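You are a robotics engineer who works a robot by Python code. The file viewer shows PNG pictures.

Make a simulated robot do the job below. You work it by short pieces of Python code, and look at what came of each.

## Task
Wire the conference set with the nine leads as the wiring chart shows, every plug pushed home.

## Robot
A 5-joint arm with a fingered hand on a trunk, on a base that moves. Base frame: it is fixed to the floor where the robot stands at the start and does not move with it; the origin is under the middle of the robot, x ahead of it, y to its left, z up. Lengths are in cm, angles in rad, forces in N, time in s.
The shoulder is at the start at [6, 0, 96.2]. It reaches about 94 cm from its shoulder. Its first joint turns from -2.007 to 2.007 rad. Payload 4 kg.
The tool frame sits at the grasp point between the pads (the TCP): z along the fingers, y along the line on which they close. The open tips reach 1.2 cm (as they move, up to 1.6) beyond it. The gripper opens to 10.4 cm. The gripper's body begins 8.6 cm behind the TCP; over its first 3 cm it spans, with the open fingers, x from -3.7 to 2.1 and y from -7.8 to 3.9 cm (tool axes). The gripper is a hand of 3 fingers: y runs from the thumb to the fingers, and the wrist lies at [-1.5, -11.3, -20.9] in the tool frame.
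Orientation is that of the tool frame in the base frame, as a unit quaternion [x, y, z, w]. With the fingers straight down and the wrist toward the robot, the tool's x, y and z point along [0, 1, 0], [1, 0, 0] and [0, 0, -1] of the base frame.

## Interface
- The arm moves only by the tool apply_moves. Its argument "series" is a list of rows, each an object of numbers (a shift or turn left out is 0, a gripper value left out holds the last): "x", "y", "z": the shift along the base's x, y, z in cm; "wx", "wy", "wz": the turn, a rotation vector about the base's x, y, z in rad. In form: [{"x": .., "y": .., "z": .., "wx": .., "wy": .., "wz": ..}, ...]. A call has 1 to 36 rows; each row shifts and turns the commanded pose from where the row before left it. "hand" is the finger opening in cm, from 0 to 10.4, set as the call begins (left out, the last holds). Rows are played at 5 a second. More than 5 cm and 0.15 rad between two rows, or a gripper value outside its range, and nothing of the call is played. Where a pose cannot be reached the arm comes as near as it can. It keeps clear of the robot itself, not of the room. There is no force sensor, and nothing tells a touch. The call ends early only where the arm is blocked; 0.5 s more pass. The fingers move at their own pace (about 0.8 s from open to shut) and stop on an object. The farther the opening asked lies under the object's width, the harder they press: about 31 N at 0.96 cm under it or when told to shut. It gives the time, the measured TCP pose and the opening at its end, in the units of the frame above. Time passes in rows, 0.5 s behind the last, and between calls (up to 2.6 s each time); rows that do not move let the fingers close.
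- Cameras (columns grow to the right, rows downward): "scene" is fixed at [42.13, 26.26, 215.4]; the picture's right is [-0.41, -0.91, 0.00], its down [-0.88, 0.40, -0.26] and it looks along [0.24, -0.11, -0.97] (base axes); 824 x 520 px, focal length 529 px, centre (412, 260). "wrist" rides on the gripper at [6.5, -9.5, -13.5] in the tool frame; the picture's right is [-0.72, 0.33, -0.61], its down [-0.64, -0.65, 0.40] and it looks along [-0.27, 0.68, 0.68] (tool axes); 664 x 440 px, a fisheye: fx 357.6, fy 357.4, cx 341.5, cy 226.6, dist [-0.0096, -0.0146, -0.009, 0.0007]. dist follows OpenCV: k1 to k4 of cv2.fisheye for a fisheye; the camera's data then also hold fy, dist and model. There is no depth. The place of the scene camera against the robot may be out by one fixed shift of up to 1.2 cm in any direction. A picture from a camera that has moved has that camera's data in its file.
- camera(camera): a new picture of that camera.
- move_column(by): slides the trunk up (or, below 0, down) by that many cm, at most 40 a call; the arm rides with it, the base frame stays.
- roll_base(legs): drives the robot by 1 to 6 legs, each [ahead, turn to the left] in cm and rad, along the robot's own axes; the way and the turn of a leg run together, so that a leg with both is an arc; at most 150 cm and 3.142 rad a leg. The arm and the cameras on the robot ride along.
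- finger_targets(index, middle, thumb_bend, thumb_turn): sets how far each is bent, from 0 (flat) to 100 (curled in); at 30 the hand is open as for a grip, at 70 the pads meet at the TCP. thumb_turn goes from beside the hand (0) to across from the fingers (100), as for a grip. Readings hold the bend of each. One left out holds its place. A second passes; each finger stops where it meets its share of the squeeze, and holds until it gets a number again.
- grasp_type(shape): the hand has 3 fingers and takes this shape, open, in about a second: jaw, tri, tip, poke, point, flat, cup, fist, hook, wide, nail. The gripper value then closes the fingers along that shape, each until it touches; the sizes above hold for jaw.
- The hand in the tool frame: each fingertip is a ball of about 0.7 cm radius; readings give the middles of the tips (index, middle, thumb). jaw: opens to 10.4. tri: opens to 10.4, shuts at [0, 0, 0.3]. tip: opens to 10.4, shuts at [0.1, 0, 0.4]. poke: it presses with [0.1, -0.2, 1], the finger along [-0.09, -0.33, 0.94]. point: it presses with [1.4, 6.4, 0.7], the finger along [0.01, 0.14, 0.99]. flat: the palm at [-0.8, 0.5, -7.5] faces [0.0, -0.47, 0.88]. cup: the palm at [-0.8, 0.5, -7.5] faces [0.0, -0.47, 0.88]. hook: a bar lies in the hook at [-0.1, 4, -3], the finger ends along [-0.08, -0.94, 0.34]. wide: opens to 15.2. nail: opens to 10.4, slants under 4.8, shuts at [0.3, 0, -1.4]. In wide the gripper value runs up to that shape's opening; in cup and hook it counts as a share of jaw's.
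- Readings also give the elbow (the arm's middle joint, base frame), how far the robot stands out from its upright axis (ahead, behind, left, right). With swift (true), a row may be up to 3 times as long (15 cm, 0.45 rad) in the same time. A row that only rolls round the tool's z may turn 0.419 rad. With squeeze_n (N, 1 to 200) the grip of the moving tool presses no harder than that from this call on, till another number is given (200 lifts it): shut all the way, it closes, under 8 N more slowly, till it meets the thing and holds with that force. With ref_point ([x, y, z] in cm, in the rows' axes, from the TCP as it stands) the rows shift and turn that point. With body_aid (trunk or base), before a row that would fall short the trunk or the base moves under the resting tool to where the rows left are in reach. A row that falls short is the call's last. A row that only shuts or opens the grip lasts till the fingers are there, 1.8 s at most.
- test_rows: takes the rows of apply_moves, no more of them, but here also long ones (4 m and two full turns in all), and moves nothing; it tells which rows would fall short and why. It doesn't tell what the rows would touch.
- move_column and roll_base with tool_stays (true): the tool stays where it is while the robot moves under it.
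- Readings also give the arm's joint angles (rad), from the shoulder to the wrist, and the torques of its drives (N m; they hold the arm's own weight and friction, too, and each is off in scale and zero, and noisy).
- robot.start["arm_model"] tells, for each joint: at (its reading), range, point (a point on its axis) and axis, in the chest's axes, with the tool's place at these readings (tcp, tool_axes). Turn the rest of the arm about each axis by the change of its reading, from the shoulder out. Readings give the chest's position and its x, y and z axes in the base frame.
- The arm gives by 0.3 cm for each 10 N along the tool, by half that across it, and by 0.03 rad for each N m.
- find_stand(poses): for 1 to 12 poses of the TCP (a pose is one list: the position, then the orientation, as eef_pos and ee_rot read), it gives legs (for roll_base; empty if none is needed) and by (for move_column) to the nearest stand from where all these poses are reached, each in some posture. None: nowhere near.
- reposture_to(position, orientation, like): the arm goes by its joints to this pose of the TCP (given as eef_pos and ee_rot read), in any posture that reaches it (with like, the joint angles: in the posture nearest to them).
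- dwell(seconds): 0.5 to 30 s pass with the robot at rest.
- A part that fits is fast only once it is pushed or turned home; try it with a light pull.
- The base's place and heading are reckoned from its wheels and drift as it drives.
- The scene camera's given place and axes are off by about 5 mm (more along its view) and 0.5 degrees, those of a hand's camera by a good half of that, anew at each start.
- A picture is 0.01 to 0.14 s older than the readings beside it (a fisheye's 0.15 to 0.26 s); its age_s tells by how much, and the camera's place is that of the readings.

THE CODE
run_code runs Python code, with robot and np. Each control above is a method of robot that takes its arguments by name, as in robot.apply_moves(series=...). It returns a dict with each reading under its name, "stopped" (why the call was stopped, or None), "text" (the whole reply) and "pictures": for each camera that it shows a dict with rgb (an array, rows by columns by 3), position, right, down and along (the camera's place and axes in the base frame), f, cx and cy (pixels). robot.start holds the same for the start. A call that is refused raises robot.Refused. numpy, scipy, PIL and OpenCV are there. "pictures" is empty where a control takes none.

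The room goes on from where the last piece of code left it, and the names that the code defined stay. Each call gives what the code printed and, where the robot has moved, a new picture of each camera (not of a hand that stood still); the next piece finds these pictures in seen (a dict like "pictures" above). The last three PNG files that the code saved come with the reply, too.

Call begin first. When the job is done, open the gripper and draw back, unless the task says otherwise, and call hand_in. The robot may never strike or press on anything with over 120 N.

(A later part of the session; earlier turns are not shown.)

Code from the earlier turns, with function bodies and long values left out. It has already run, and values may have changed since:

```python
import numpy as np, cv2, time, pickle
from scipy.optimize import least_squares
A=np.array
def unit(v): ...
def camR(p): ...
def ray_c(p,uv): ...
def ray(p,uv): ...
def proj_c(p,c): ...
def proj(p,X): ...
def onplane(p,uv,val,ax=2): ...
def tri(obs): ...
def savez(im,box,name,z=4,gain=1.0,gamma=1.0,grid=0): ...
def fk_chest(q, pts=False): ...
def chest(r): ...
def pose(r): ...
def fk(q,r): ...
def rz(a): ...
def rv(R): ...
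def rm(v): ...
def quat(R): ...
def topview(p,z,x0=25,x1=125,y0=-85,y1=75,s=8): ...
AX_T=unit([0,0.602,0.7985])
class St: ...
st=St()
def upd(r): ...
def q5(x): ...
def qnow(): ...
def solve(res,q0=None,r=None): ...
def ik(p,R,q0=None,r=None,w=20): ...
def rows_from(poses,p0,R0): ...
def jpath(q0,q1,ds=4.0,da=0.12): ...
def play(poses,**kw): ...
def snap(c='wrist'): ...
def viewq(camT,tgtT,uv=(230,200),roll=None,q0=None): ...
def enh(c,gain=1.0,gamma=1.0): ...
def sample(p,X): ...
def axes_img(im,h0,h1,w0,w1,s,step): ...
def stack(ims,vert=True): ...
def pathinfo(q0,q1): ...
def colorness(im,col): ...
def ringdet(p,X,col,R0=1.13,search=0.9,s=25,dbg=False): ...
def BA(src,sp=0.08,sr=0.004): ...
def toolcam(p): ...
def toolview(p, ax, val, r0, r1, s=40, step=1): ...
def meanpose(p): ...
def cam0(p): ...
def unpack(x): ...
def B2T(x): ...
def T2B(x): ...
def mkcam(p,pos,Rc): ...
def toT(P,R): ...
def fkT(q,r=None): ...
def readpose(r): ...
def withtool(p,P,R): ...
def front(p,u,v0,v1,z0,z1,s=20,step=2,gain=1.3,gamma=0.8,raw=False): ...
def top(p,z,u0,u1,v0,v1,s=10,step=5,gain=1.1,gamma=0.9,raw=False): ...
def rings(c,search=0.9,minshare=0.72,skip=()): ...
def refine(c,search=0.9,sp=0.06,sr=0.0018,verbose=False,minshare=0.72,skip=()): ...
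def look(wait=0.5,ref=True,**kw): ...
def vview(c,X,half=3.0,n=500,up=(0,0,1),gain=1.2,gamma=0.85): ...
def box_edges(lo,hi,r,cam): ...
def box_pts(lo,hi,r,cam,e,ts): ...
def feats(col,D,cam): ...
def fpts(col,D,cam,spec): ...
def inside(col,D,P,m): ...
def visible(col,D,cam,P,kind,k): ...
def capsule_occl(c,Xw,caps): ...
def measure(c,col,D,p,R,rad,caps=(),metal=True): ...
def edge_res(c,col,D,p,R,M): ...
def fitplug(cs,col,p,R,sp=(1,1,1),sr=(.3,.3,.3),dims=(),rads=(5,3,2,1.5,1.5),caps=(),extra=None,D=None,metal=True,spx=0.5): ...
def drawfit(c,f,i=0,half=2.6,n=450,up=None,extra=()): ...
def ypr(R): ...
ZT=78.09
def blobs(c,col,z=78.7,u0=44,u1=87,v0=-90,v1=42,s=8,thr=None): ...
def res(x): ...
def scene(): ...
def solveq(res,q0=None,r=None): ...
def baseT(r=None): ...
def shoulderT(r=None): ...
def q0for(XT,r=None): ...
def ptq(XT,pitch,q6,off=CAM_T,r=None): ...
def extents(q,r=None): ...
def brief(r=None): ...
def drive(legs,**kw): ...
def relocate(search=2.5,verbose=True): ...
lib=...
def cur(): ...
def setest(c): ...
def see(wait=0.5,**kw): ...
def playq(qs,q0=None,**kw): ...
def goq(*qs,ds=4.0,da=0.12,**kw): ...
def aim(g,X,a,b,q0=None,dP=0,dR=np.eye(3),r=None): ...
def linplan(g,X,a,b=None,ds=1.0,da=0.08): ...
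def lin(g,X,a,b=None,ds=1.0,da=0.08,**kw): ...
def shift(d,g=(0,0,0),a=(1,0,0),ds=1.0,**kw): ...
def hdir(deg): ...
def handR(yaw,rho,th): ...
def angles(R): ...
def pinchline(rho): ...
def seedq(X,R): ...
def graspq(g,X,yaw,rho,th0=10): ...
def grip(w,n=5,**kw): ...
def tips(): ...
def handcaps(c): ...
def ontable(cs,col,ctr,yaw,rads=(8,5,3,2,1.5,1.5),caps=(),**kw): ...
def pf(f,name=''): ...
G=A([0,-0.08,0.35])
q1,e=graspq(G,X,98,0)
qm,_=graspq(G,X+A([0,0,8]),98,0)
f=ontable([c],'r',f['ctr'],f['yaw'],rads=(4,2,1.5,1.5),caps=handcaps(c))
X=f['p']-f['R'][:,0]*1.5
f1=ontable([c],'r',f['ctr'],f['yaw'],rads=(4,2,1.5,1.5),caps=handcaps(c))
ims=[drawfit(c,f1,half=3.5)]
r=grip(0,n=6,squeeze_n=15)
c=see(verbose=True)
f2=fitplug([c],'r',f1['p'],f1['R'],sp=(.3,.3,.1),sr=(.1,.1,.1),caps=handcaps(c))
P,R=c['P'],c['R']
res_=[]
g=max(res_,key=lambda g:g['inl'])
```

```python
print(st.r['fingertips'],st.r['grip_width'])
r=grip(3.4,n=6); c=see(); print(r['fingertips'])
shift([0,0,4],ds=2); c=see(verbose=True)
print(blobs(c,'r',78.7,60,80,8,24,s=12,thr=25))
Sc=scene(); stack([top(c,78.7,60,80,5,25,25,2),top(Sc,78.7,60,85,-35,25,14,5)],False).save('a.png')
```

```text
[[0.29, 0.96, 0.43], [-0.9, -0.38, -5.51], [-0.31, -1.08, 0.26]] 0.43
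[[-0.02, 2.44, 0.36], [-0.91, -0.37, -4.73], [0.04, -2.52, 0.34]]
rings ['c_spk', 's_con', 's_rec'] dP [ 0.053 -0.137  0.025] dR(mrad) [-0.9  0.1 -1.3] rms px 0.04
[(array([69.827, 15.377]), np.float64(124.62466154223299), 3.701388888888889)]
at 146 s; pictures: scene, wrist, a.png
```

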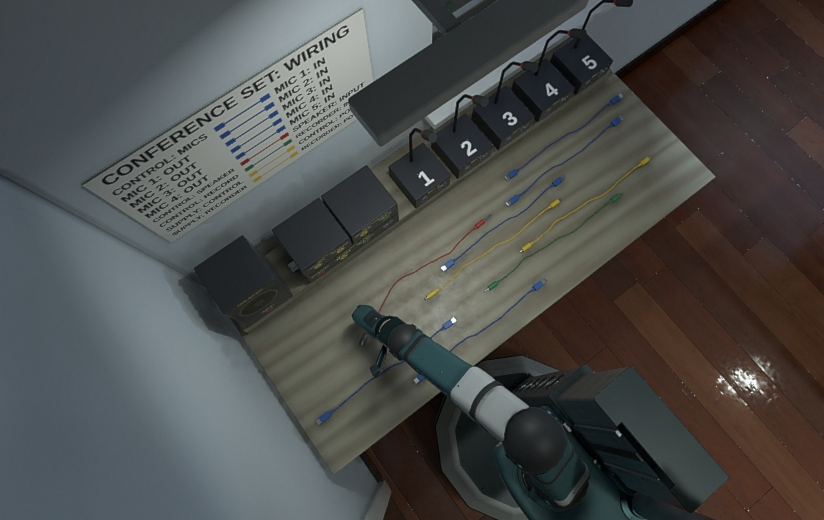

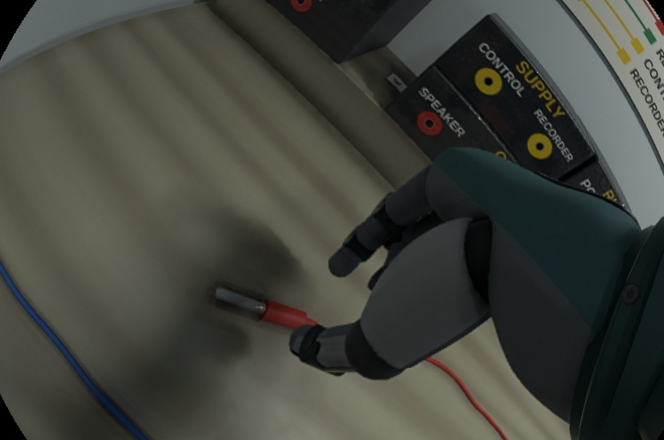

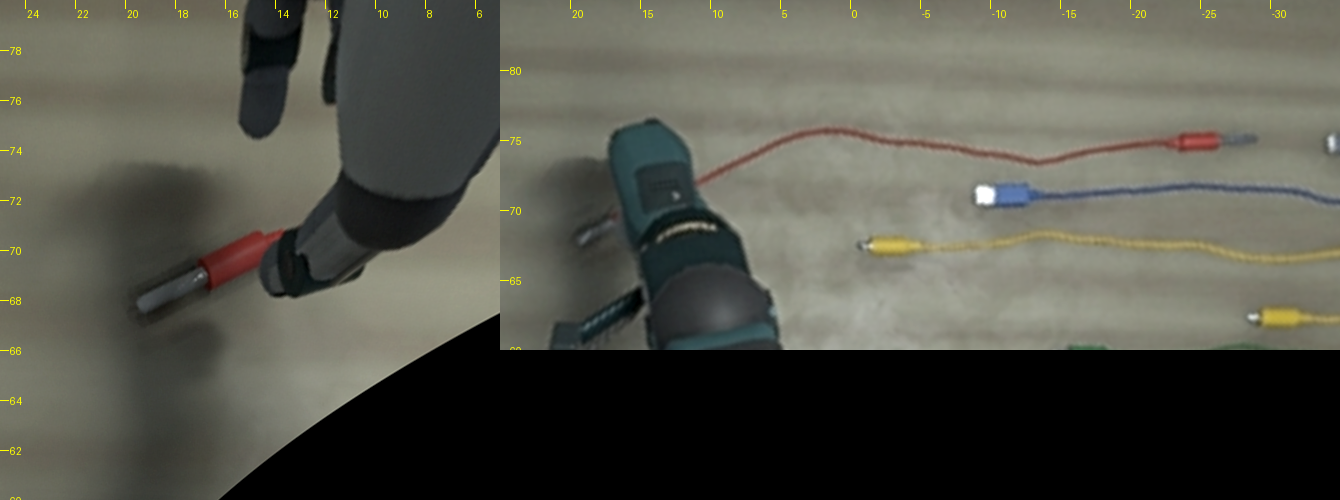

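```python
upd(robot.grasp_type(shape='tri')); grip(3.4); c=see()
f=ontable([c],'r',(69.8,15.4),118,caps=handcaps(c)); pf(f)
G=A([0,-0.05,0.36])
X=f['p']-f['R'][:,0]*1.4; X[2]=ZT+0.7
lin(G,X+A([0,0,1.0]),pinchline(0),hdir(106-90),ds=1.5); c=see()
lin(G,X,pinchline(0),hdir(106-90),ds=0.5); c=see(verbose=True); print('G at',c['P']+c['R']@G,'want',X, st.r['joint torques'],angles(c['R']))
f1=ontable([c],'r',f['ctr'],f['yaw'],rads=(4,2,1.5,1.5),caps=handcaps(c)); pf(f1); ims=[drawfit(c,f1,half=3.5)]
r=grip(0,n=6,squeeze_n=12); c=see(verbose=True); print(r['grip_width'],r['bend'],r['fingertips'],st.r['fingertips'],r['joint torques'])
f2=fitplug([c],'r',X+hdir(106)*1.4,rz(np.radians(106)),sp=(.3,.3,.1),sr=(.1,.1,.1),caps=handcaps(c),rads=(8,5,3,2,1.5,1.5)); pf(f2); ims.append(drawfit(c,f2,half=3.5))
stack(ims,False).save('a.png')
```

```text
front [69.051 16.824 78.695] ypr [116.2   0.2   0. ] n 32 inl 31 med 0.09 sd [0.022 0.026 0.02 ] [0.1 1.1 0.8]
rings ['c_spk', 's_con', 's_rec'] dP [ 0.095 -0.147  0.045] dR(mrad) [-0.2  0.1 -1.4] rms px 0.05
G at [69.694 15.56  78.935] want [69.668 15.568 78.79 ] [0.67, -8.9, 0.23, -3.73, 0.07, -0.76, 0.17] [105.997  -0.01   -2.077]
 front [69.04  16.823 78.699] ypr [115.7  -0.4  -0. ] n 32 inl 31 med 0.15 sd [0.027 0.028 0.02 ] [0.1 1.1 0.9]
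rings ['c_spk', 's_con', 's_rec'] dP [ 0.067 -0.175 -0.02 ] dR(mrad) [-0.6  1.  -1.8] rms px 0.08
0.88 [69.0, 68.0, 66.0, 100.0] [[0.88, 0.82, 0.32], [-0.88, 0.92, 0.41], [-0.07, -1.36, 0.32]] [[0.88, 0.8, 0.41], [-0.85, 0.83, 0.41], [-0.07, -1.36, 0.32]] [1.16, -8.17, 0.25, -3.68, 0.06, -0.67, 0.12]
 front [69.038 16.851 78.793] ypr [110.5  -1.    0. ] n 59 inl 59 med 0.08 sd [0.065 0.023 0.087] [0.1 2.4 1.5]
at 155 s; pictures: scene, wrist, a.png
```

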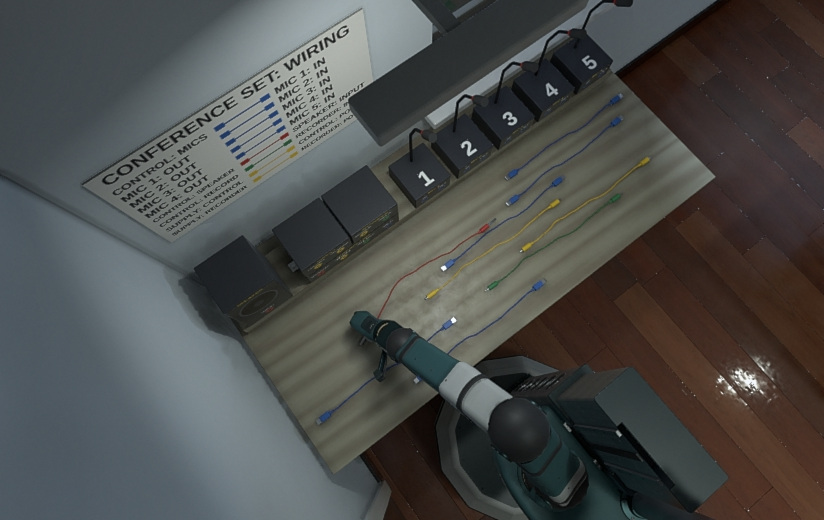

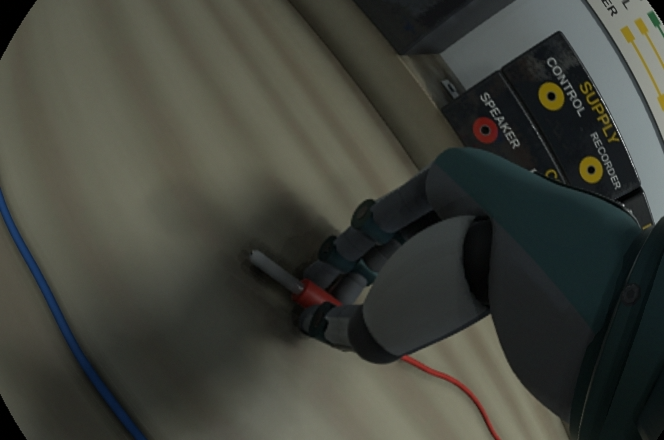

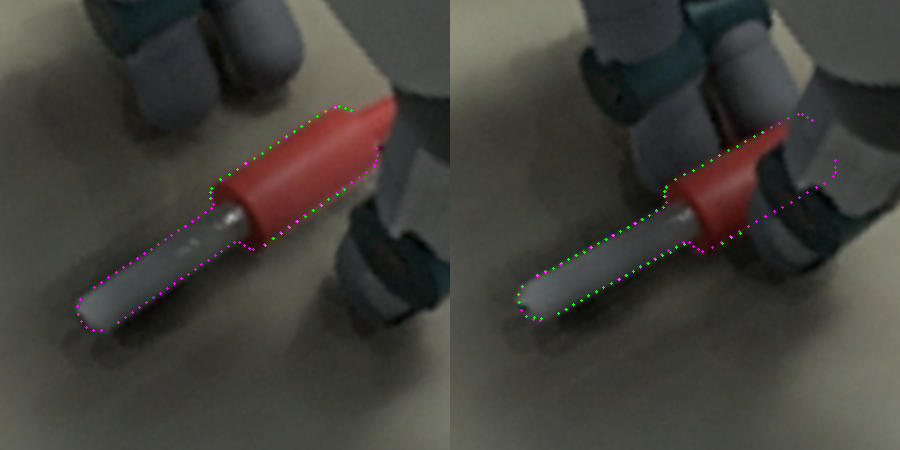

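```python
lib = r'''
def inhand(c,col,ph,Rh,sp=(.3,.3,.3),sr=(.15,.15,.15),rads=(6,4,2.5,1.5,1.5),**kw):
    f=fitplug([c],col,c['P']+c['R']@ph,c['R']@Rh,sp=sp,sr=sr,caps=handcaps(c),rads=rads,**kw)
    f['ph']=c['R'].T@(f['p']-c['P']); f['Rh']=c['R'].T@f['R']; f['tiph']=f['ph']+f['Rh'][:,0]*f['D']['Lt']; return f
def ph_(f): print('  in hand: front',f['ph'],'axis',f['Rh'][:,0],'normal',f['Rh'][:,2],'inl %d/%d med %.2f'%(f['inl'],f['n'],f['med']))
def ft(**kw):
    r=upd(robot.finger_targets(**{k:float(v) for k,v in kw.items()})); print(kw,'->',r['bend'],r['fingertips']); return r
'''
open('lib12.py','w').write(lib); exec(lib)
ph=c['R'].T@(f2['p']-c['P']); Rh=c['R'].T@f2['R']; print(ph,Rh[:,0])
shift([0,0,2.5],ds=0.8); c=see(); h=inhand(c,'r',ph,Rh); ph_(h); print(tips()); ims=[drawfit(c,h,half=3.5)]
ft(index=80,middle=80); c=see(); h=inhand(c,'r',h['ph'],h['Rh']); ph_(h); ims.append(drawfit(c,h,half=3.5))
ft(thumb_bend=64); c=see(); h=inhand(c,'r',h['ph'],h['Rh']); ph_(h); print(tips()); ims.append(drawfit(c,h,half=3.5))
stack(ims,False).save('a.png')
```

```text
[ 1.451 -0.335  0.45 ] [ 0.997 -0.078 -0.019]
  in hand: front [ 1.486 -0.371  0.381] axis [ 0.99  -0.106 -0.096] normal [-0.096  0.01  -0.995] inl 37/37 med 0.07
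[[ 0.88  0.8   0.41]
 [-0.85  0.83  0.41]
 [-0.07 -1.36  0.32]]
{'index': 80, 'middle': 80} -> [67.0, 69.0, 66.0, 100.0] [[0.77, 1.03, 0.49], [-1.06, 0.91, 0.44], [-0.01, -1.36, 0.28]]
  in hand: front [ 1.462 -0.27   0.273] axis [ 0.992 -0.037 -0.119] normal [-0.119  0.011 -0.993] inl 51/53 med 0.10
{'thumb_bend': 64} -> [67.0, 69.0, 64.0, 100.0] [[0.77, 1.03, 0.49], [-1.06, 0.91, 0.44], [0.05, -1.59, 0.22]]
  in hand: front [ 1.542 -0.416  0.374] axis [ 0.993 -0.098 -0.067] normal [-0.066  0.008 -0.998] inl 13/13 med 0.06
[[ 0.77  1.03  0.49]
 [-1.06  0.91  0.44]
 [ 0.05 -1.59  0.22]]
at 160 s; pictures: scene, wrist, a.png
```

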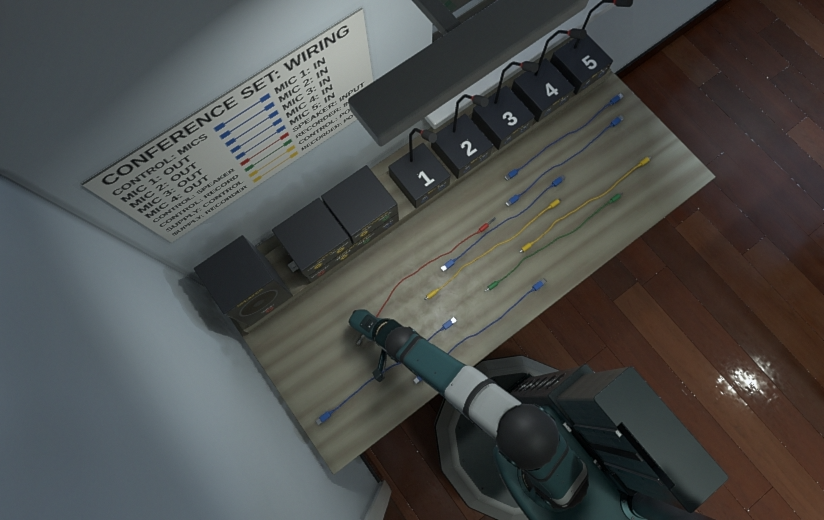

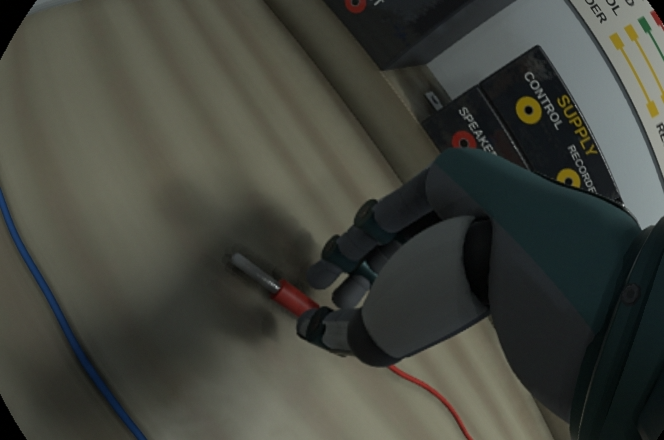

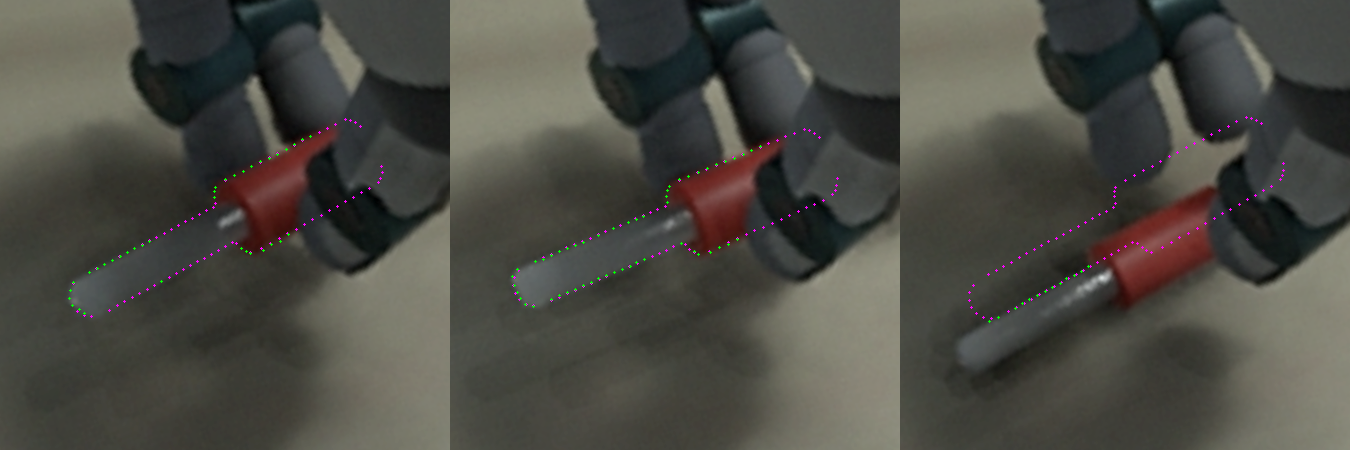

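```python
grip(4); shift([0,0,6],ds=2); upd(robot.grasp_type(shape='jaw'))
FD=[]
def ftq(**kw): return upd(robot.finger_targets(**{k:float(v) for k,v in kw.items()}))
ftq(index=70,middle=70,thumb_bend=40,thumb_turn=100)
for rep in range(2):
    for b in list(range(70,88))+list(np.arange(86.5,70,-1.0)):
        r=ftq(index=b,middle=b,thumb_bend=40+(b-70)*0.5); FD.append((b,40+(b-70)*0.5,r['bend'],r['fingertips']))
bb=A([x[0] for x in FD]); TT=A([x[3] for x in FD])
for b in range(70,87,2):
    m=np.abs(bb-b)<0.6; print(b,TT[m].mean(0).ravel(),TT[m,0].std(0))
print([(x[0],x[2][:2]) for x in FD[:36:3]])
```

```text
70 [ 0.628  0.782  0.405 -1.192  0.905  0.46  -0.062 -4.723  0.3  ] [0.033 0.054 0.035]
72 [ 0.563  0.272  0.185 -1.04   0.333  0.127 -0.053 -4.697  0.305] [0.038 0.156 0.069]
74 [ 0.528 -0.128 -0.137 -1.005  0.    -0.277 -0.052 -4.66   0.287] [0.057 0.107 0.102]
76 [ 0.532 -0.542 -0.493 -0.958 -0.407 -0.702 -0.073 -4.603  0.307] [0.05  0.091 0.129]
78 [ 0.488 -0.875 -0.9   -1.005 -0.643 -1.075 -0.042 -4.42   0.288] [0.048 0.081 0.106]
80 [ 0.465 -1.183 -1.315 -0.992 -0.925 -1.527 -0.025 -4.27   0.298] [0.063 0.065 0.099]
82 [ 0.385 -1.36  -1.835 -1.008 -1.14  -2.062  0.172 -3.997  0.283] [0.041 0.042 0.079]
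84 [ 0.418 -1.56  -2.285 -0.99  -1.265 -2.513  0.147 -3.858  0.31 ] [0.051 0.065 0.129]
86 [ 0.393 -1.607 -2.817 -0.997 -1.422 -2.912  0.128 -3.747  0.297] [0.021 0.056 0.148]
[(70, [69.0, 63.0]), (73, [73.0, 73.0]), (76, [76.0, 76.0]), (79, [79.0, 79.0]), (82, [82.0, 82.0]), (85, [85.0, 85.0]), (np.float64(86.5), [86.0, 86.0]), (np.float64(83.5), [83.0, 83.0]), (np.float64(80.5), [80.0, 80.0]), (np.float64(77.5), [77.0, 77.0]), (np.float64(74.5), [74.0, 74.0]), (np.float64(71.5), [71.0, 71.0])]
at 230 s; pictures: scene, wrist
```

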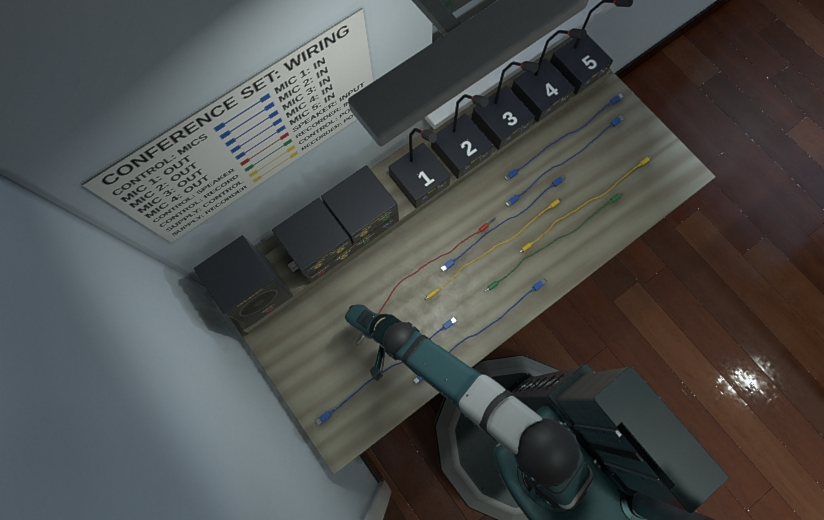

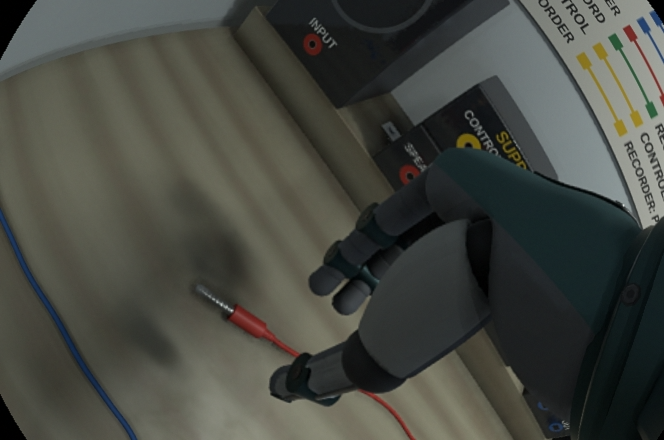

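```python
m=np.arange(len(bb))>0
PI=np.polyfit(bb[m]-78,TT[m,0],3); PM=np.polyfit(bb[m]-78,TT[m,1],3)
print(PI,PM,(np.polyval(PI,(bb[m]-78)[:,None])-TT[m,0]).std(0))
lib = r'''
PI=A(%s); PM=A(%s)
def fI(b): return np.polyval(PI,b-78.) if b>=70 else fI(70)+A([0,(70-b)*0.131,0])
def fM(b): return np.polyval(PM,b-78.) if b>=70 else fM(70)+A([0,(70-b)*0.131,0])
def fT(b): return A([-0.03,-0.82-(70-b)*0.1315,0.3])
def gframe(I,M,T):
    d=unit(I-M); v=(I+M)/2-T; v=v-d*(v@d); y=unit(v); return d,y,np.cross(d,y),np.linalg.norm(v)
def gshape(i,m,W=1.42,pad=0.25):
    I,M=fI(i),fM(m)
    from scipy.optimize import brentq
    tb=brentq(lambda b:gframe(I,M,fT(b))[3]-(W+1.4-pad),20,64)
    T=fT(tb); d,y,z,L=gframe(I,M,T); mid=(I+M)/2
    return dict(tb=tb,d=d,y=y,z=z,g=mid-y*L/2,along=(T-mid)@d,span=np.linalg.norm(I-M),theta=np.degrees(np.arctan2(AX_T@d,AX_T@z)),side=np.degrees(np.arcsin(AX_T@y)))
''' % (PI.tolist(),PM.tolist())
open('lib13.py','w').write(lib); exec(lib)
for i,m_ in [(70,70),(75,74),(77,76),(78,77),(79,78),(80,79),(81,80),(76,78),(77,79),(78,80),(79,80),(79,81),(79,82),(80,82),(80,83),(78,82)]:
    g=gshape(i,m_); print(i,m_,'thumb %.1f theta %.1f rho %.1f along %.2f span %.2f'%(g['tb'],g['theta'],37-g['side'],g['along'],g['span']),g['g'],g['d'])
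```

```text
[[ 0.     0.     0.   ]
 [ 0.     0.007 -0.004]
 [-0.017 -0.154 -0.211]
 [ 0.488 -0.895 -0.92 ]] [[ 0.     0.     0.   ]
 [-0.002  0.005 -0.002]
 [-0.    -0.137 -0.222]
 [-0.98  -0.669 -1.119]] [0.053 0.062 0.065]
70 70 thumb 62.7 theta 1.8 rho -3.1 along 0.18 span 1.77 [-0.246 -0.506  0.368] [1.    0.025 0.012]
75 74 thumb 55.0 theta -9.3 rho 14.8 along 0.72 span 1.59 [-0.486 -1.424  0.01 ] [ 0.978 -0.207 -0.032]
77 76 thumb 53.2 theta -9.2 rho 24.1 along 0.77 span 1.54 [-0.508 -1.704 -0.193] [ 0.972 -0.234 -0.018]
78 77 thumb 52.7 theta -9.1 rho 29.2 along 0.77 span 1.52 [-0.513 -1.81  -0.3  ] [ 0.97  -0.243 -0.014]
79 78 thumb 52.6 theta -9.1 rho 34.8 along 0.76 span 1.50 [-0.512 -1.89  -0.41 ] [ 0.969 -0.248 -0.011]
80 79 thumb 52.9 theta -9.1 rho 41.0 along 0.73 span 1.49 [-0.501 -1.939 -0.522] [ 0.968 -0.25  -0.01 ]
81 80 thumb 53.7 theta -9.3 rho 48.0 along 0.68 span 1.47 [-0.478 -1.951 -0.636] [ 0.968 -0.249 -0.012]
76 78 thumb 53.7 theta 20.5 rho 21.9 along 0.44 span 1.62 [-0.332 -1.802 -0.34 ] [0.926 0.069 0.372]
77 79 thumb 53.1 theta 20.1 rho 25.4 along 0.62 span 1.62 [-0.417 -1.917 -0.484] [0.92  0.041 0.39 ]
78 80 thumb 52.7 theta 19.6 rho 29.3 along 0.79 span 1.61 [-0.5   -2.009 -0.633] [0.915 0.016 0.404]
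79 80 thumb 52.5 theta 10.4 rho 34.3 along 0.86 span 1.53 [-0.553 -2.015 -0.649] [ 0.955 -0.079  0.286]
79 81 thumb 52.5 theta 19.1 rho 33.5 along 0.96 span 1.61 [-0.58  -2.074 -0.783] [ 0.91  -0.007  0.415]
79 82 thumb 52.5 theta 26.6 rho 32.4 along 1.08 span 1.72 [-0.605 -2.132 -0.923] [0.852 0.05  0.521]
80 82 thumb 52.7 theta 18.7 rho 38.4 along 1.11 span 1.60 [-0.654 -2.11  -0.932] [ 0.906 -0.028  0.421]
80 83 thumb 52.5 theta 25.9 rho 36.3 along 1.27 span 1.72 [-0.692 -2.172 -1.093] [0.849 0.025 0.528]
78 82 thumb 52.7 theta 33.8 rho 28.6 along 0.98 span 1.87 [-0.529 -2.115 -0.879] [0.794 0.125 0.595]
at 230 s; pictures: none, as the robot has not moved
```

```python
lib = r'''
def GF(g): return np.stack([g['d'],g['y'],g['z']],1)
def plugF(yaw,pitch=0):
    d=hdir(yaw); l=np.cross([0,0,1],d); return rm(-l*np.radians(pitch))@np.stack([d,-l,[0,0,-1]],1)
def gq(g,X,yaw,r=None):
    """joints: grip point at X, pinch line level and across a plug of that yaw; returns q, err, pitch of the grip (deg)"""
    q,e=aim(g['g'],X,g['y'],hdir(yaw-90),seedq(A(X,float),plugF(yaw)@GF(g).T),r=r)
    return q,e,np.degrees(np.arcsin((fkT(q,r)[1]@g['d'])[2]))
def fake(dv=0,turn=0):
    """reading as if the base had driven dv ahead and turned"""
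    r=dict(st.r); x,y,h=r['robot x, y, heading']; d=A([np.cos(h),np.sin(h),0])*dv
    r['robot x, y, heading']=[x+d[0],y+d[1],h+turn]; r['chest position']=A(r['chest position'])+d; r['chest axes']=A(r['chest axes'])@rz(turn).T
    return r
'''
open('lib14.py','w').write(lib); exec(lib)
g=gshape(78,78); print(g)
shift([-3,0,8],ds=3)
drive([[7,0]]); c=relocate(); brief()
X=A([58.7,-1.2,ZT+6]); q1,e,pit=gq(g,X,-90); print(q1,e,pit)
qm,_,_=gq(g,X+A([0,0,6]),-90); print(pathinfo(qnow(),qm),pathinfo(qm,q1))
```

```text
{'tb': 52.686190541530195, 'd': array([ 0.98 , -0.151,  0.133]), 'y': array([ 0.196,  0.858, -0.475]), 'z': array([-0.042,  0.492,  0.87 ]), 'g': array([-0.498, -1.884, -0.409]), 'along': np.float64(0.735741750164352), 'span': np.float64(1.4993309348314556), 'theta': np.float64(0.8962309144879047), 'side': np.float64(7.849958701266053)}
relocate 4 rings: shift [ 0.061 -0.062] turn deg -0.15 dz 0.03 rms 0.04
t 232.6 T [66.625 22.662 95.57 ] q [ 1.34   0.012  2.115  0.208 -0.051] grip 3.98 base [17.787  3.333] 90.8 chest z 96.17 stopped None
[ 1.758  0.254  0.     2.069  0.     0.955 -2.982] 2.672588265138849 -1.214821443384703
zmin 84.6 umax 73.8 vmax 28.5 zmin 78.7 umax 63.5 vmax 6.2
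at 233 s; pictures: scene, wrist
```

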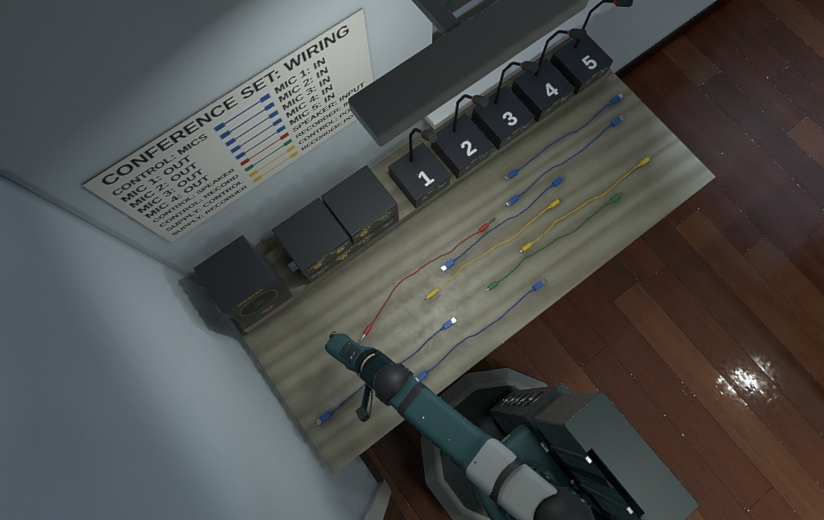

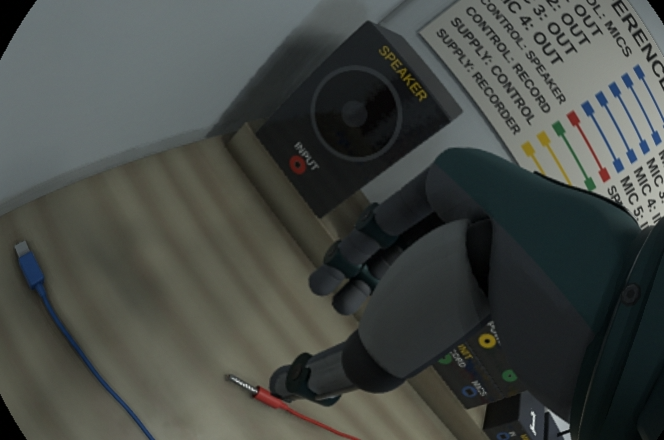

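```python
lib = r'''
def seedq(X,R,r=None,q6s=None):
    a=R@AX_T; q0=q0for(X-R@A([1.5,11.3,20.9]),r); az=baseT(r)[1]-q0; h=a[:2]@A([np.cos(az),np.sin(az)])
    pitch=np.arctan2(h,a[2])%(2*np.pi); best=None
    for q6 in (np.linspace(-2.9,2.9,13) if q6s is None else q6s):
        q=q5([q0,.6,1.6,pitch-2.2,q6]); e=np.linalg.norm(rv(fkT(q,r)[1]@R.T))
        if best is None or e<best[0]: best=(e,q)
    return best[1]
def gq(g,X,yaw,r=None,q6s=None):
    q,e=aim(g['g'],X,g['y'],hdir(yaw-90),seedq(A(X,float),plugF(yaw)@GF(g).T,r,q6s),r=r)
    return q,e,np.degrees(np.arcsin((fkT(q,r)[1]@g['d'])[2]))
def ftq(**kw): return upd(robot.finger_targets(**{k:float(v) for k,v in kw.items()}))
HANDPTS=A([[0.6,1.4,1.0],[-1.8,1.4,1.0],[0,-5.5,1.1],[0,0,1.2],[1.7,4.2,-2.6],[-2.2,4.2,-2.6],[2.4,4,-7],[-2.8,4,-7],[-3.7,-7.8,-10],[-3.7,3.9,-9],[2.1,3.9,-9],[9,-9.5,-12.5],[8,-12,-14],[8,-8,-16],[-5.5,-11.3,-21],[-1.5,-15,-18]])
'''
open('lib15.py','w').write(lib); exec(lib)
ftq(index=78,middle=78,thumb_bend=42,thumb_turn=100)
X=A([58.7,-1.2,ZT+6]); q1,e,pit=gq(g,X,-80,q6s=[2.8]); print(q1,e,pit)
qm,_,_=gq(g,X+A([0,0,6]),-80,q6s=[2.8]); print(pathinfo(qnow(),qm),pathinfo(qm,q1))
if e<0.05:
    goq(qm,q1); c=see(verbose=True); brief(); print(tips())
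    f=ontable([c],'b',(58.7,-1.2),-90,caps=handcaps(c)); pf(f); drawfit(c,f,half=3.5).save('a.png')
```

```text
[1.832 0.255 0.    2.066 0.    0.971 2.915] 0.000684035591522747 -4.444463706811311
zmin 87.2 umax 70.8 vmax 28.5 zmin 81.2 umax 62.7 vmax 3.1
no rings
t 241.3 T [57.255 -1.669 82.849] q [1.833 0.255 2.065 0.97  2.916] grip 2.47 base [17.787  3.333] 90.8 chest z 96.17 stopped None
[[ 0.5  -0.98 -0.99]
 [-0.96 -0.68 -1.05]
 [ 0.02 -4.75  0.31]]
 front [58.545 -2.865 78.7  ] ypr [-90.4   0.    0. ] n 52 inl 49 med 0.15 sd [0.009 0.013 0.02 ] [0.9 1.  0.5]
at 241 s; pictures: scene, wrist, a.png
```

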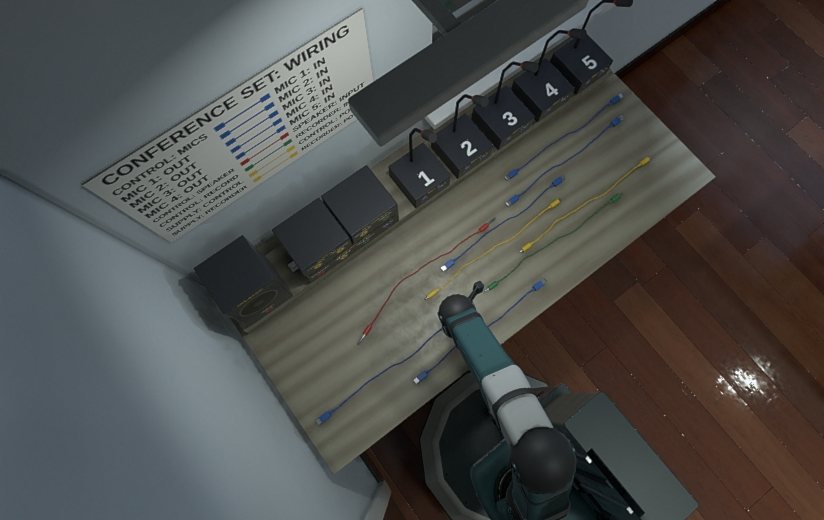

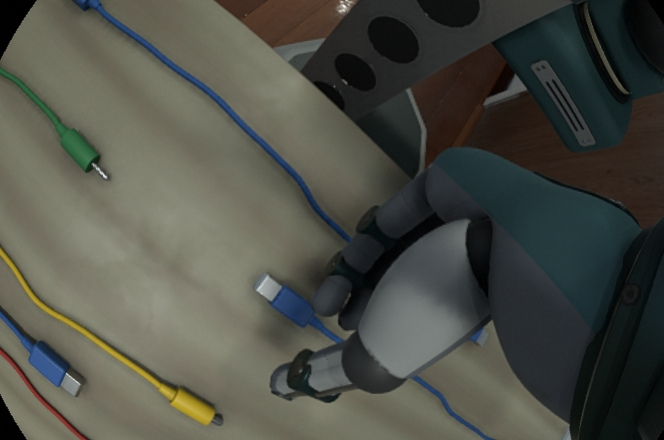

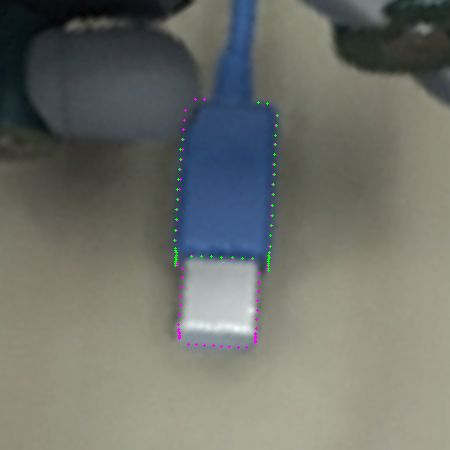

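```python
def gstate(c,g):
    P,R=c['P'],c['R']; print('  grip pt',P+R@g['g'],'tips',np.round(P+tips()@R.T,2).tolist(),'tq',st.r['joint torques'][1::2])
yawh=-83
X=f['p']-f['R'][:,0]*1.55; X[2]=ZT+0.9
off=hdir(yawh-90)*0.45
lin(g['g'],X+off+A([0,0,1.5]),g['y'],hdir(yawh-90),ds=1.5); c=see(); gstate(c,g)
for dz in (0.5,0.2,0.0):
    lin(g['g'],X+off+A([0,0,dz]),g['y'],hdir(yawh-90),ds=0.5); c=see(); print('want',X+off+A([0,0,dz])); gstate(c,g)
f1=ontable([c],'b',f['ctr'],f['yaw'],rads=(4,2,1.5,1.5),caps=handcaps(c)); pf(f1); drawfit(c,f1,half=3.5).save('a.png')
```

```text
grip pt [58.148 -1.285 80.456] tips [[57.01, -2.21, 80.51], [56.82, -0.73, 80.45], [60.96, -2.02, 81.18]] tq [-8.3, -3.81, -0.13]
want [58.11 -1.37 79.49]
  grip pt [58.06  -1.43  79.516] tips [[56.91, -2.34, 79.57], [56.74, -0.86, 79.52], [60.87, -2.19, 80.24]] tq [-8.18, -3.75, -0.16]
want [58.11 -1.37 79.19]
  grip pt [58.074 -1.425 79.405] tips [[56.93, -2.34, 79.45], [56.71, -0.72, 79.46], [60.88, -2.17, 80.14]] tq [-6.44, -2.11, -0.11]
want [58.11 -1.37 78.99]
  grip pt [57.865 -1.337 79.194] tips [[56.73, -2.26, 79.25], [56.59, -0.95, 79.55], [60.68, -2.08, 79.92]] tq [-5.2, -3.04, -1.43]
 front [58.454 -2.817 78.697] ypr [-89.5   0.1  -0.5] n 40 inl 38 med 0.09 sd [0.011 0.016 0.02 ] [0.8 1.1 0.4]
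at 246 s; pictures: scene, wrist, a.png
```

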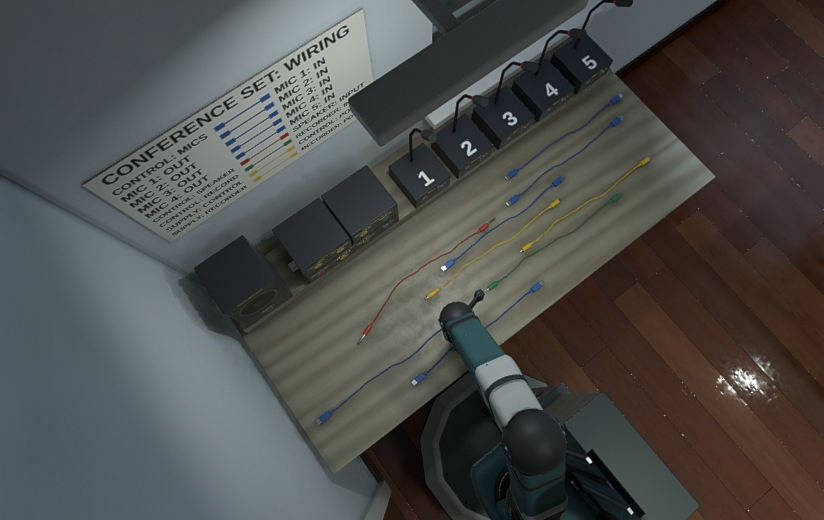

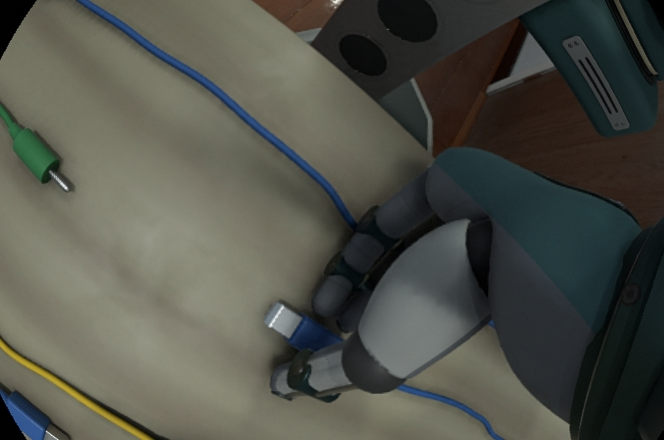

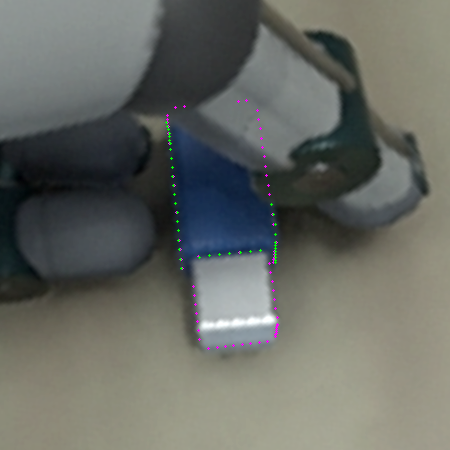

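```python
shift([0,0,2.0],g=g['g'],a=g['y'],ds=1); 
g=gshape(75.5,76.3); print(g)
ftq(index=75.5,middle=76.3,thumb_bend=46)
c=see(); f=ontable([c],'b',f1['ctr'],f1['yaw'],rads=(5,3,2,1.5,1.5),caps=handcaps(c)); pf(f)
X=f['p']-f['R'][:,0]*1.55; X[2]=ZT+0.85
for y_ in (-90,-86,-82,-78): print(y_,gq(g,X,y_,q6s=[2.8]))
```

```text
{'tb': 54.26934489484923, 'd': array([ 0.977, -0.028,  0.211]), 'y': array([ 0.093,  0.947, -0.308]), 'z': array([-0.192,  0.32 ,  0.928]), 'g': array([-0.347, -1.659, -0.19 ]), 'along': np.float64(0.44671934243144035), 'span': np.float64(1.5528243340237529), 'theta': np.float64(9.253502836497747), 'side': np.float64(18.93440601996309)}
 front [58.43  -2.786 78.697] ypr [-89.8   0.3  -1.6] n 49 inl 47 med 0.13 sd [0.01  0.013 0.02 ] [0.7 0.9 0.4]
-90 (array([1.825, 0.45 , 0.   , 1.946, 0.   , 1.087, 2.982]), np.float64(0.07388771974076293), np.float64(-14.155272501621155))
-86 (array([1.833, 0.454, 0.   , 1.94 , 0.   , 1.096, 2.903]), np.float64(0.0006928959648955235), np.float64(-15.748678256928828))
-82 (array([1.843, 0.461, 0.   , 1.93 , 0.   , 1.11 , 2.818]), np.float64(0.0006878282597089225), np.float64(-17.549224344583113))
-78 (array([1.853, 0.47 , 0.   , 1.917, 0.   , 1.129, 2.733]), np.float64(0.0006794095288209512), np.float64(-19.483476835251906))
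at 249 s; pictures: scene, wrist
```

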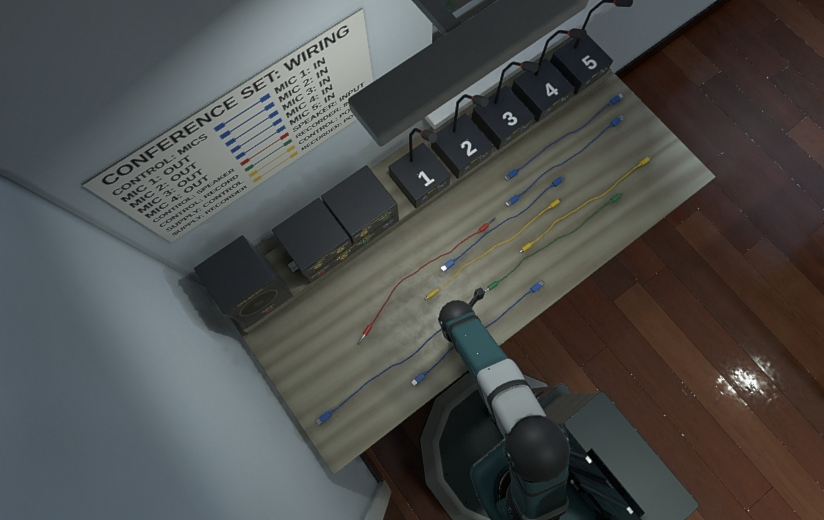

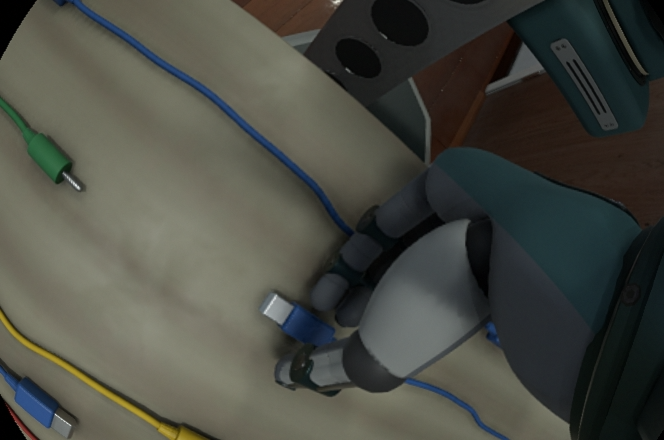

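```python
lib = r'''
def levelshape(i,X,yaw,W=1.42,q6s=None,r=None):
    m=i
    for _ in range(5):
        g=gshape(i,m,W); q,e,pit=gq(g,X,yaw,r,q6s); m=np.clip(m+pit/10.5,i-2.5,i+4)
    g=gshape(i,m,W); q,e,pit=gq(g,X,yaw,r,q6s); g.update(i=i,m=m,q=q,e=e,pit=pit); return g
def gstate(c,g):
    P,R=c['P'],c['R']; print('  grip pt',P+R@g['g'],'tips',np.round(P+tips()@R.T,2).tolist(),'tq',st.r['joint torques'][1::2])
'''
open('lib16.py','w').write(lib); exec(lib)
yawh=-82
g=levelshape(76,X,yawh,q6s=[2.8]); print(g)
ftq(index=g['i'],middle=g['m'],thumb_bend=47)
off=hdir(yawh-90)*0.4
lin(g['g'],X+off+A([0,0,1.2]),g['y'],hdir(yawh-90),ds=1.0); c=see(); gstate(c,g)
for dz in (0.3,0.0):
    lin(g['g'],X+off+A([0,0,dz]),g['y'],hdir(yawh-90),ds=0.5); c=see(); print('want',X+off+A([0,0,dz])); gstate(c,g)
f1=ontable([c],'b',f['ctr'],f['yaw'],rads=(4,2,1.5,1.5),caps=handcaps(c)); pf(f1); drawfit(c,f1,half=3.5).save('a.png')
```

```text
{'tb': 53.94150055005865, 'd': array([ 0.979, -0.204, -0.002]), 'y': array([ 0.193,  0.928, -0.317]), 'z': array([0.067, 0.31 , 0.948]), 'g': array([-0.485, -1.592, -0.107]), 'along': np.float64(0.7184652683540406), 'span': np.float64(1.5520742969779264), 'theta': np.float64(-7.521262240933809), 'side': np.float64(17.78222999134774), 'i': 76, 'm': np.float64(75.17389154673218), 'q': array([1.832, 0.447, 0.   , 1.947, 0.   , 1.084, 2.938]), 'e': np.float64(0.0006878282400579749), 'pit': np.float64(-9.2054940885573e-09)}
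  grip pt [58.123 -1.324 80.201] tips [[56.98, -2.36, 80.28], [56.78, -0.68, 80.27], [60.47, -1.92, 80.56]] tq [-9.62, -3.79, 0.0]
want [58.03  -1.292 79.24 ]
  grip pt [58.054 -1.326 79.324] tips [[56.91, -2.36, 79.4], [56.71, -0.69, 79.39], [60.4, -1.92, 79.68]] tq [-9.6, -3.79, 0.05]
want [58.03  -1.292 78.94 ]
  grip pt [57.975 -1.211 78.94 ] tips [[56.83, -2.25, 79.03], [56.63, -0.57, 79.02], [60.32, -1.8, 79.28]] tq [-9.37, -3.77, 0.01]
 front [58.509 -2.772 78.695] ypr [-89.9   0.1  -0.2] n 31 inl 29 med 0.10 sd [0.012 0.016 0.02 ] [0.9 1.1 0.7]
at 253 s; pictures: scene, wrist, a.png
```

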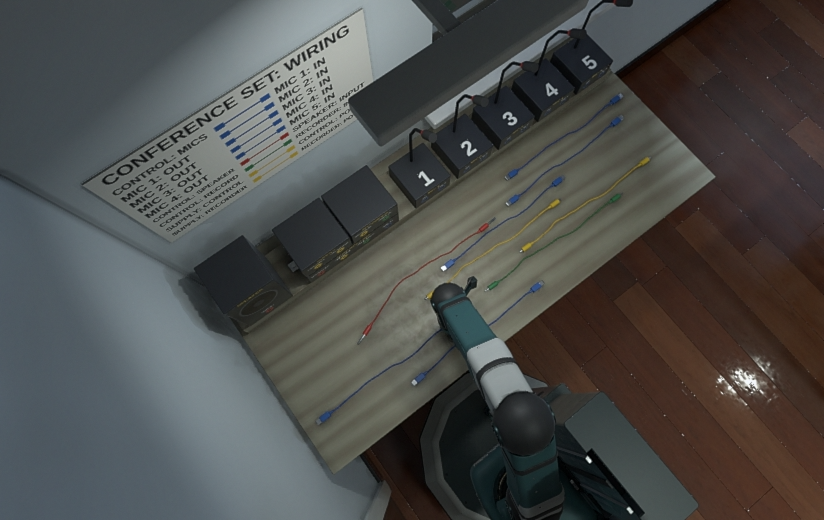

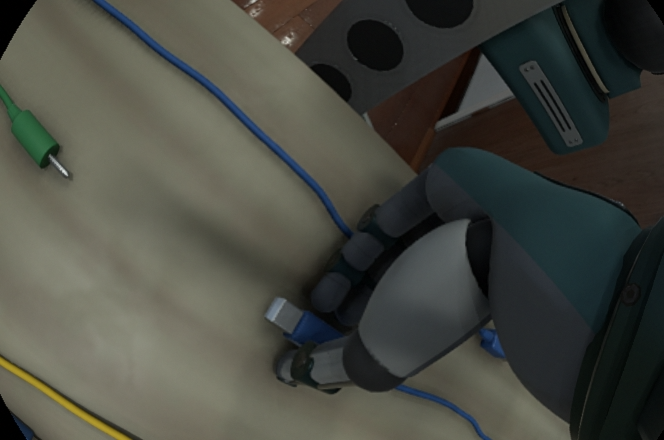

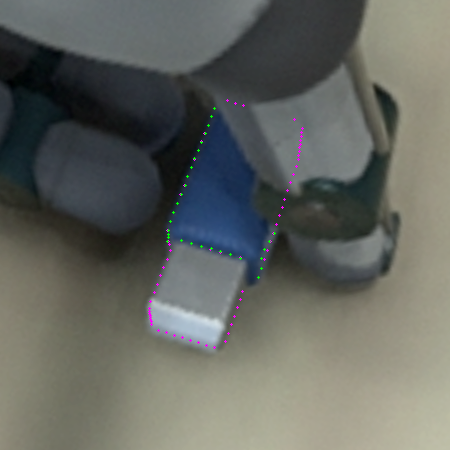

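```python
X=f1['p']-f1['R'][:,0]*1.5; X[2]=ZT+0.68
lin(g['g'],X+off*0.3,g['y'],hdir(yawh-90),ds=0.3,squeeze_n=8); c=see(); gstate(c,g); print(tips())
ft(thumb_bend=62); c=see(1.0); gstate(c,g); print(tips())
ph=c['R'].T@(f1['p']-c['P']); Rh=c['R'].T@rz(np.radians(yawh))
h=inhand(c,'b',ph,Rh,sp=(.3,.3,.1)); ph_(h); pf(h); ims=[drawfit(c,h,half=3,up=c['R']@g['d'])]
shift([0,0,1.2],g=g['g'],a=g['y'],ds=0.4); c=see(1.0); h=inhand(c,'b',h['ph'],h['Rh']); ph_(h); pf(h); print(tips()); ims.append(drawfit(c,h,half=3,up=c['R']@g['d']))
stack(ims,False).save('a.png')
```

```text
grip pt [58.237 -1.355 78.903] tips [[57.09, -2.4, 78.99], [56.89, -0.75, 79.01], [60.59, -1.95, 79.24]] tq [-8.52, -3.78, -0.61]
[[ 0.61 -0.61 -0.59]
 [-1.02 -0.3  -0.59]
 [-0.05 -3.97  0.27]]
{'thumb_bend': 62} -> [76.0, 75.0, 58.0, 100.0] [[0.5, -0.61, -0.44], [-1.02, -0.3, -0.59], [-0.15, -3.12, 0.39]]
  grip pt [58.226 -1.364 78.88 ] tips [[57.13, -2.29, 78.83], [56.88, -0.76, 78.98], [59.81, -1.79, 78.85]] tq [-8.18, -3.26, -0.39]
[[ 0.5  -0.61 -0.44]
 [-1.02 -0.3  -0.59]
 [-0.15 -3.12  0.39]]
  in hand: front [ 0.927 -1.733  0.055] axis [ 0.984 -0.131 -0.125] normal [-0.162 -0.328 -0.931] inl 55/61 med 0.13
 front [58.329 -2.774 78.674] ypr [-88.3   5.2  -2. ] n 61 inl 55 med 0.13 sd [0.024 0.037 0.087] [1.7 4.7 1. ]
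  in hand: front [ 0.96  -1.764 -0.033] axis [ 0.973 -0.182 -0.143] normal [-0.183 -0.23  -0.956] inl 46/48 med 0.11
 front [58.401 -2.813 79.671] ypr [-85.7   7.2   3.3] n 48 inl 46 med 0.11 sd [0.03  0.054 0.134] [1.7 3.8 0.9]
[[ 0.44 -0.5  -0.56]
 [-0.99 -0.06 -0.28]
 [-0.32 -2.85  0.38]]
at 259 s; pictures: scene, wrist, a.png
```

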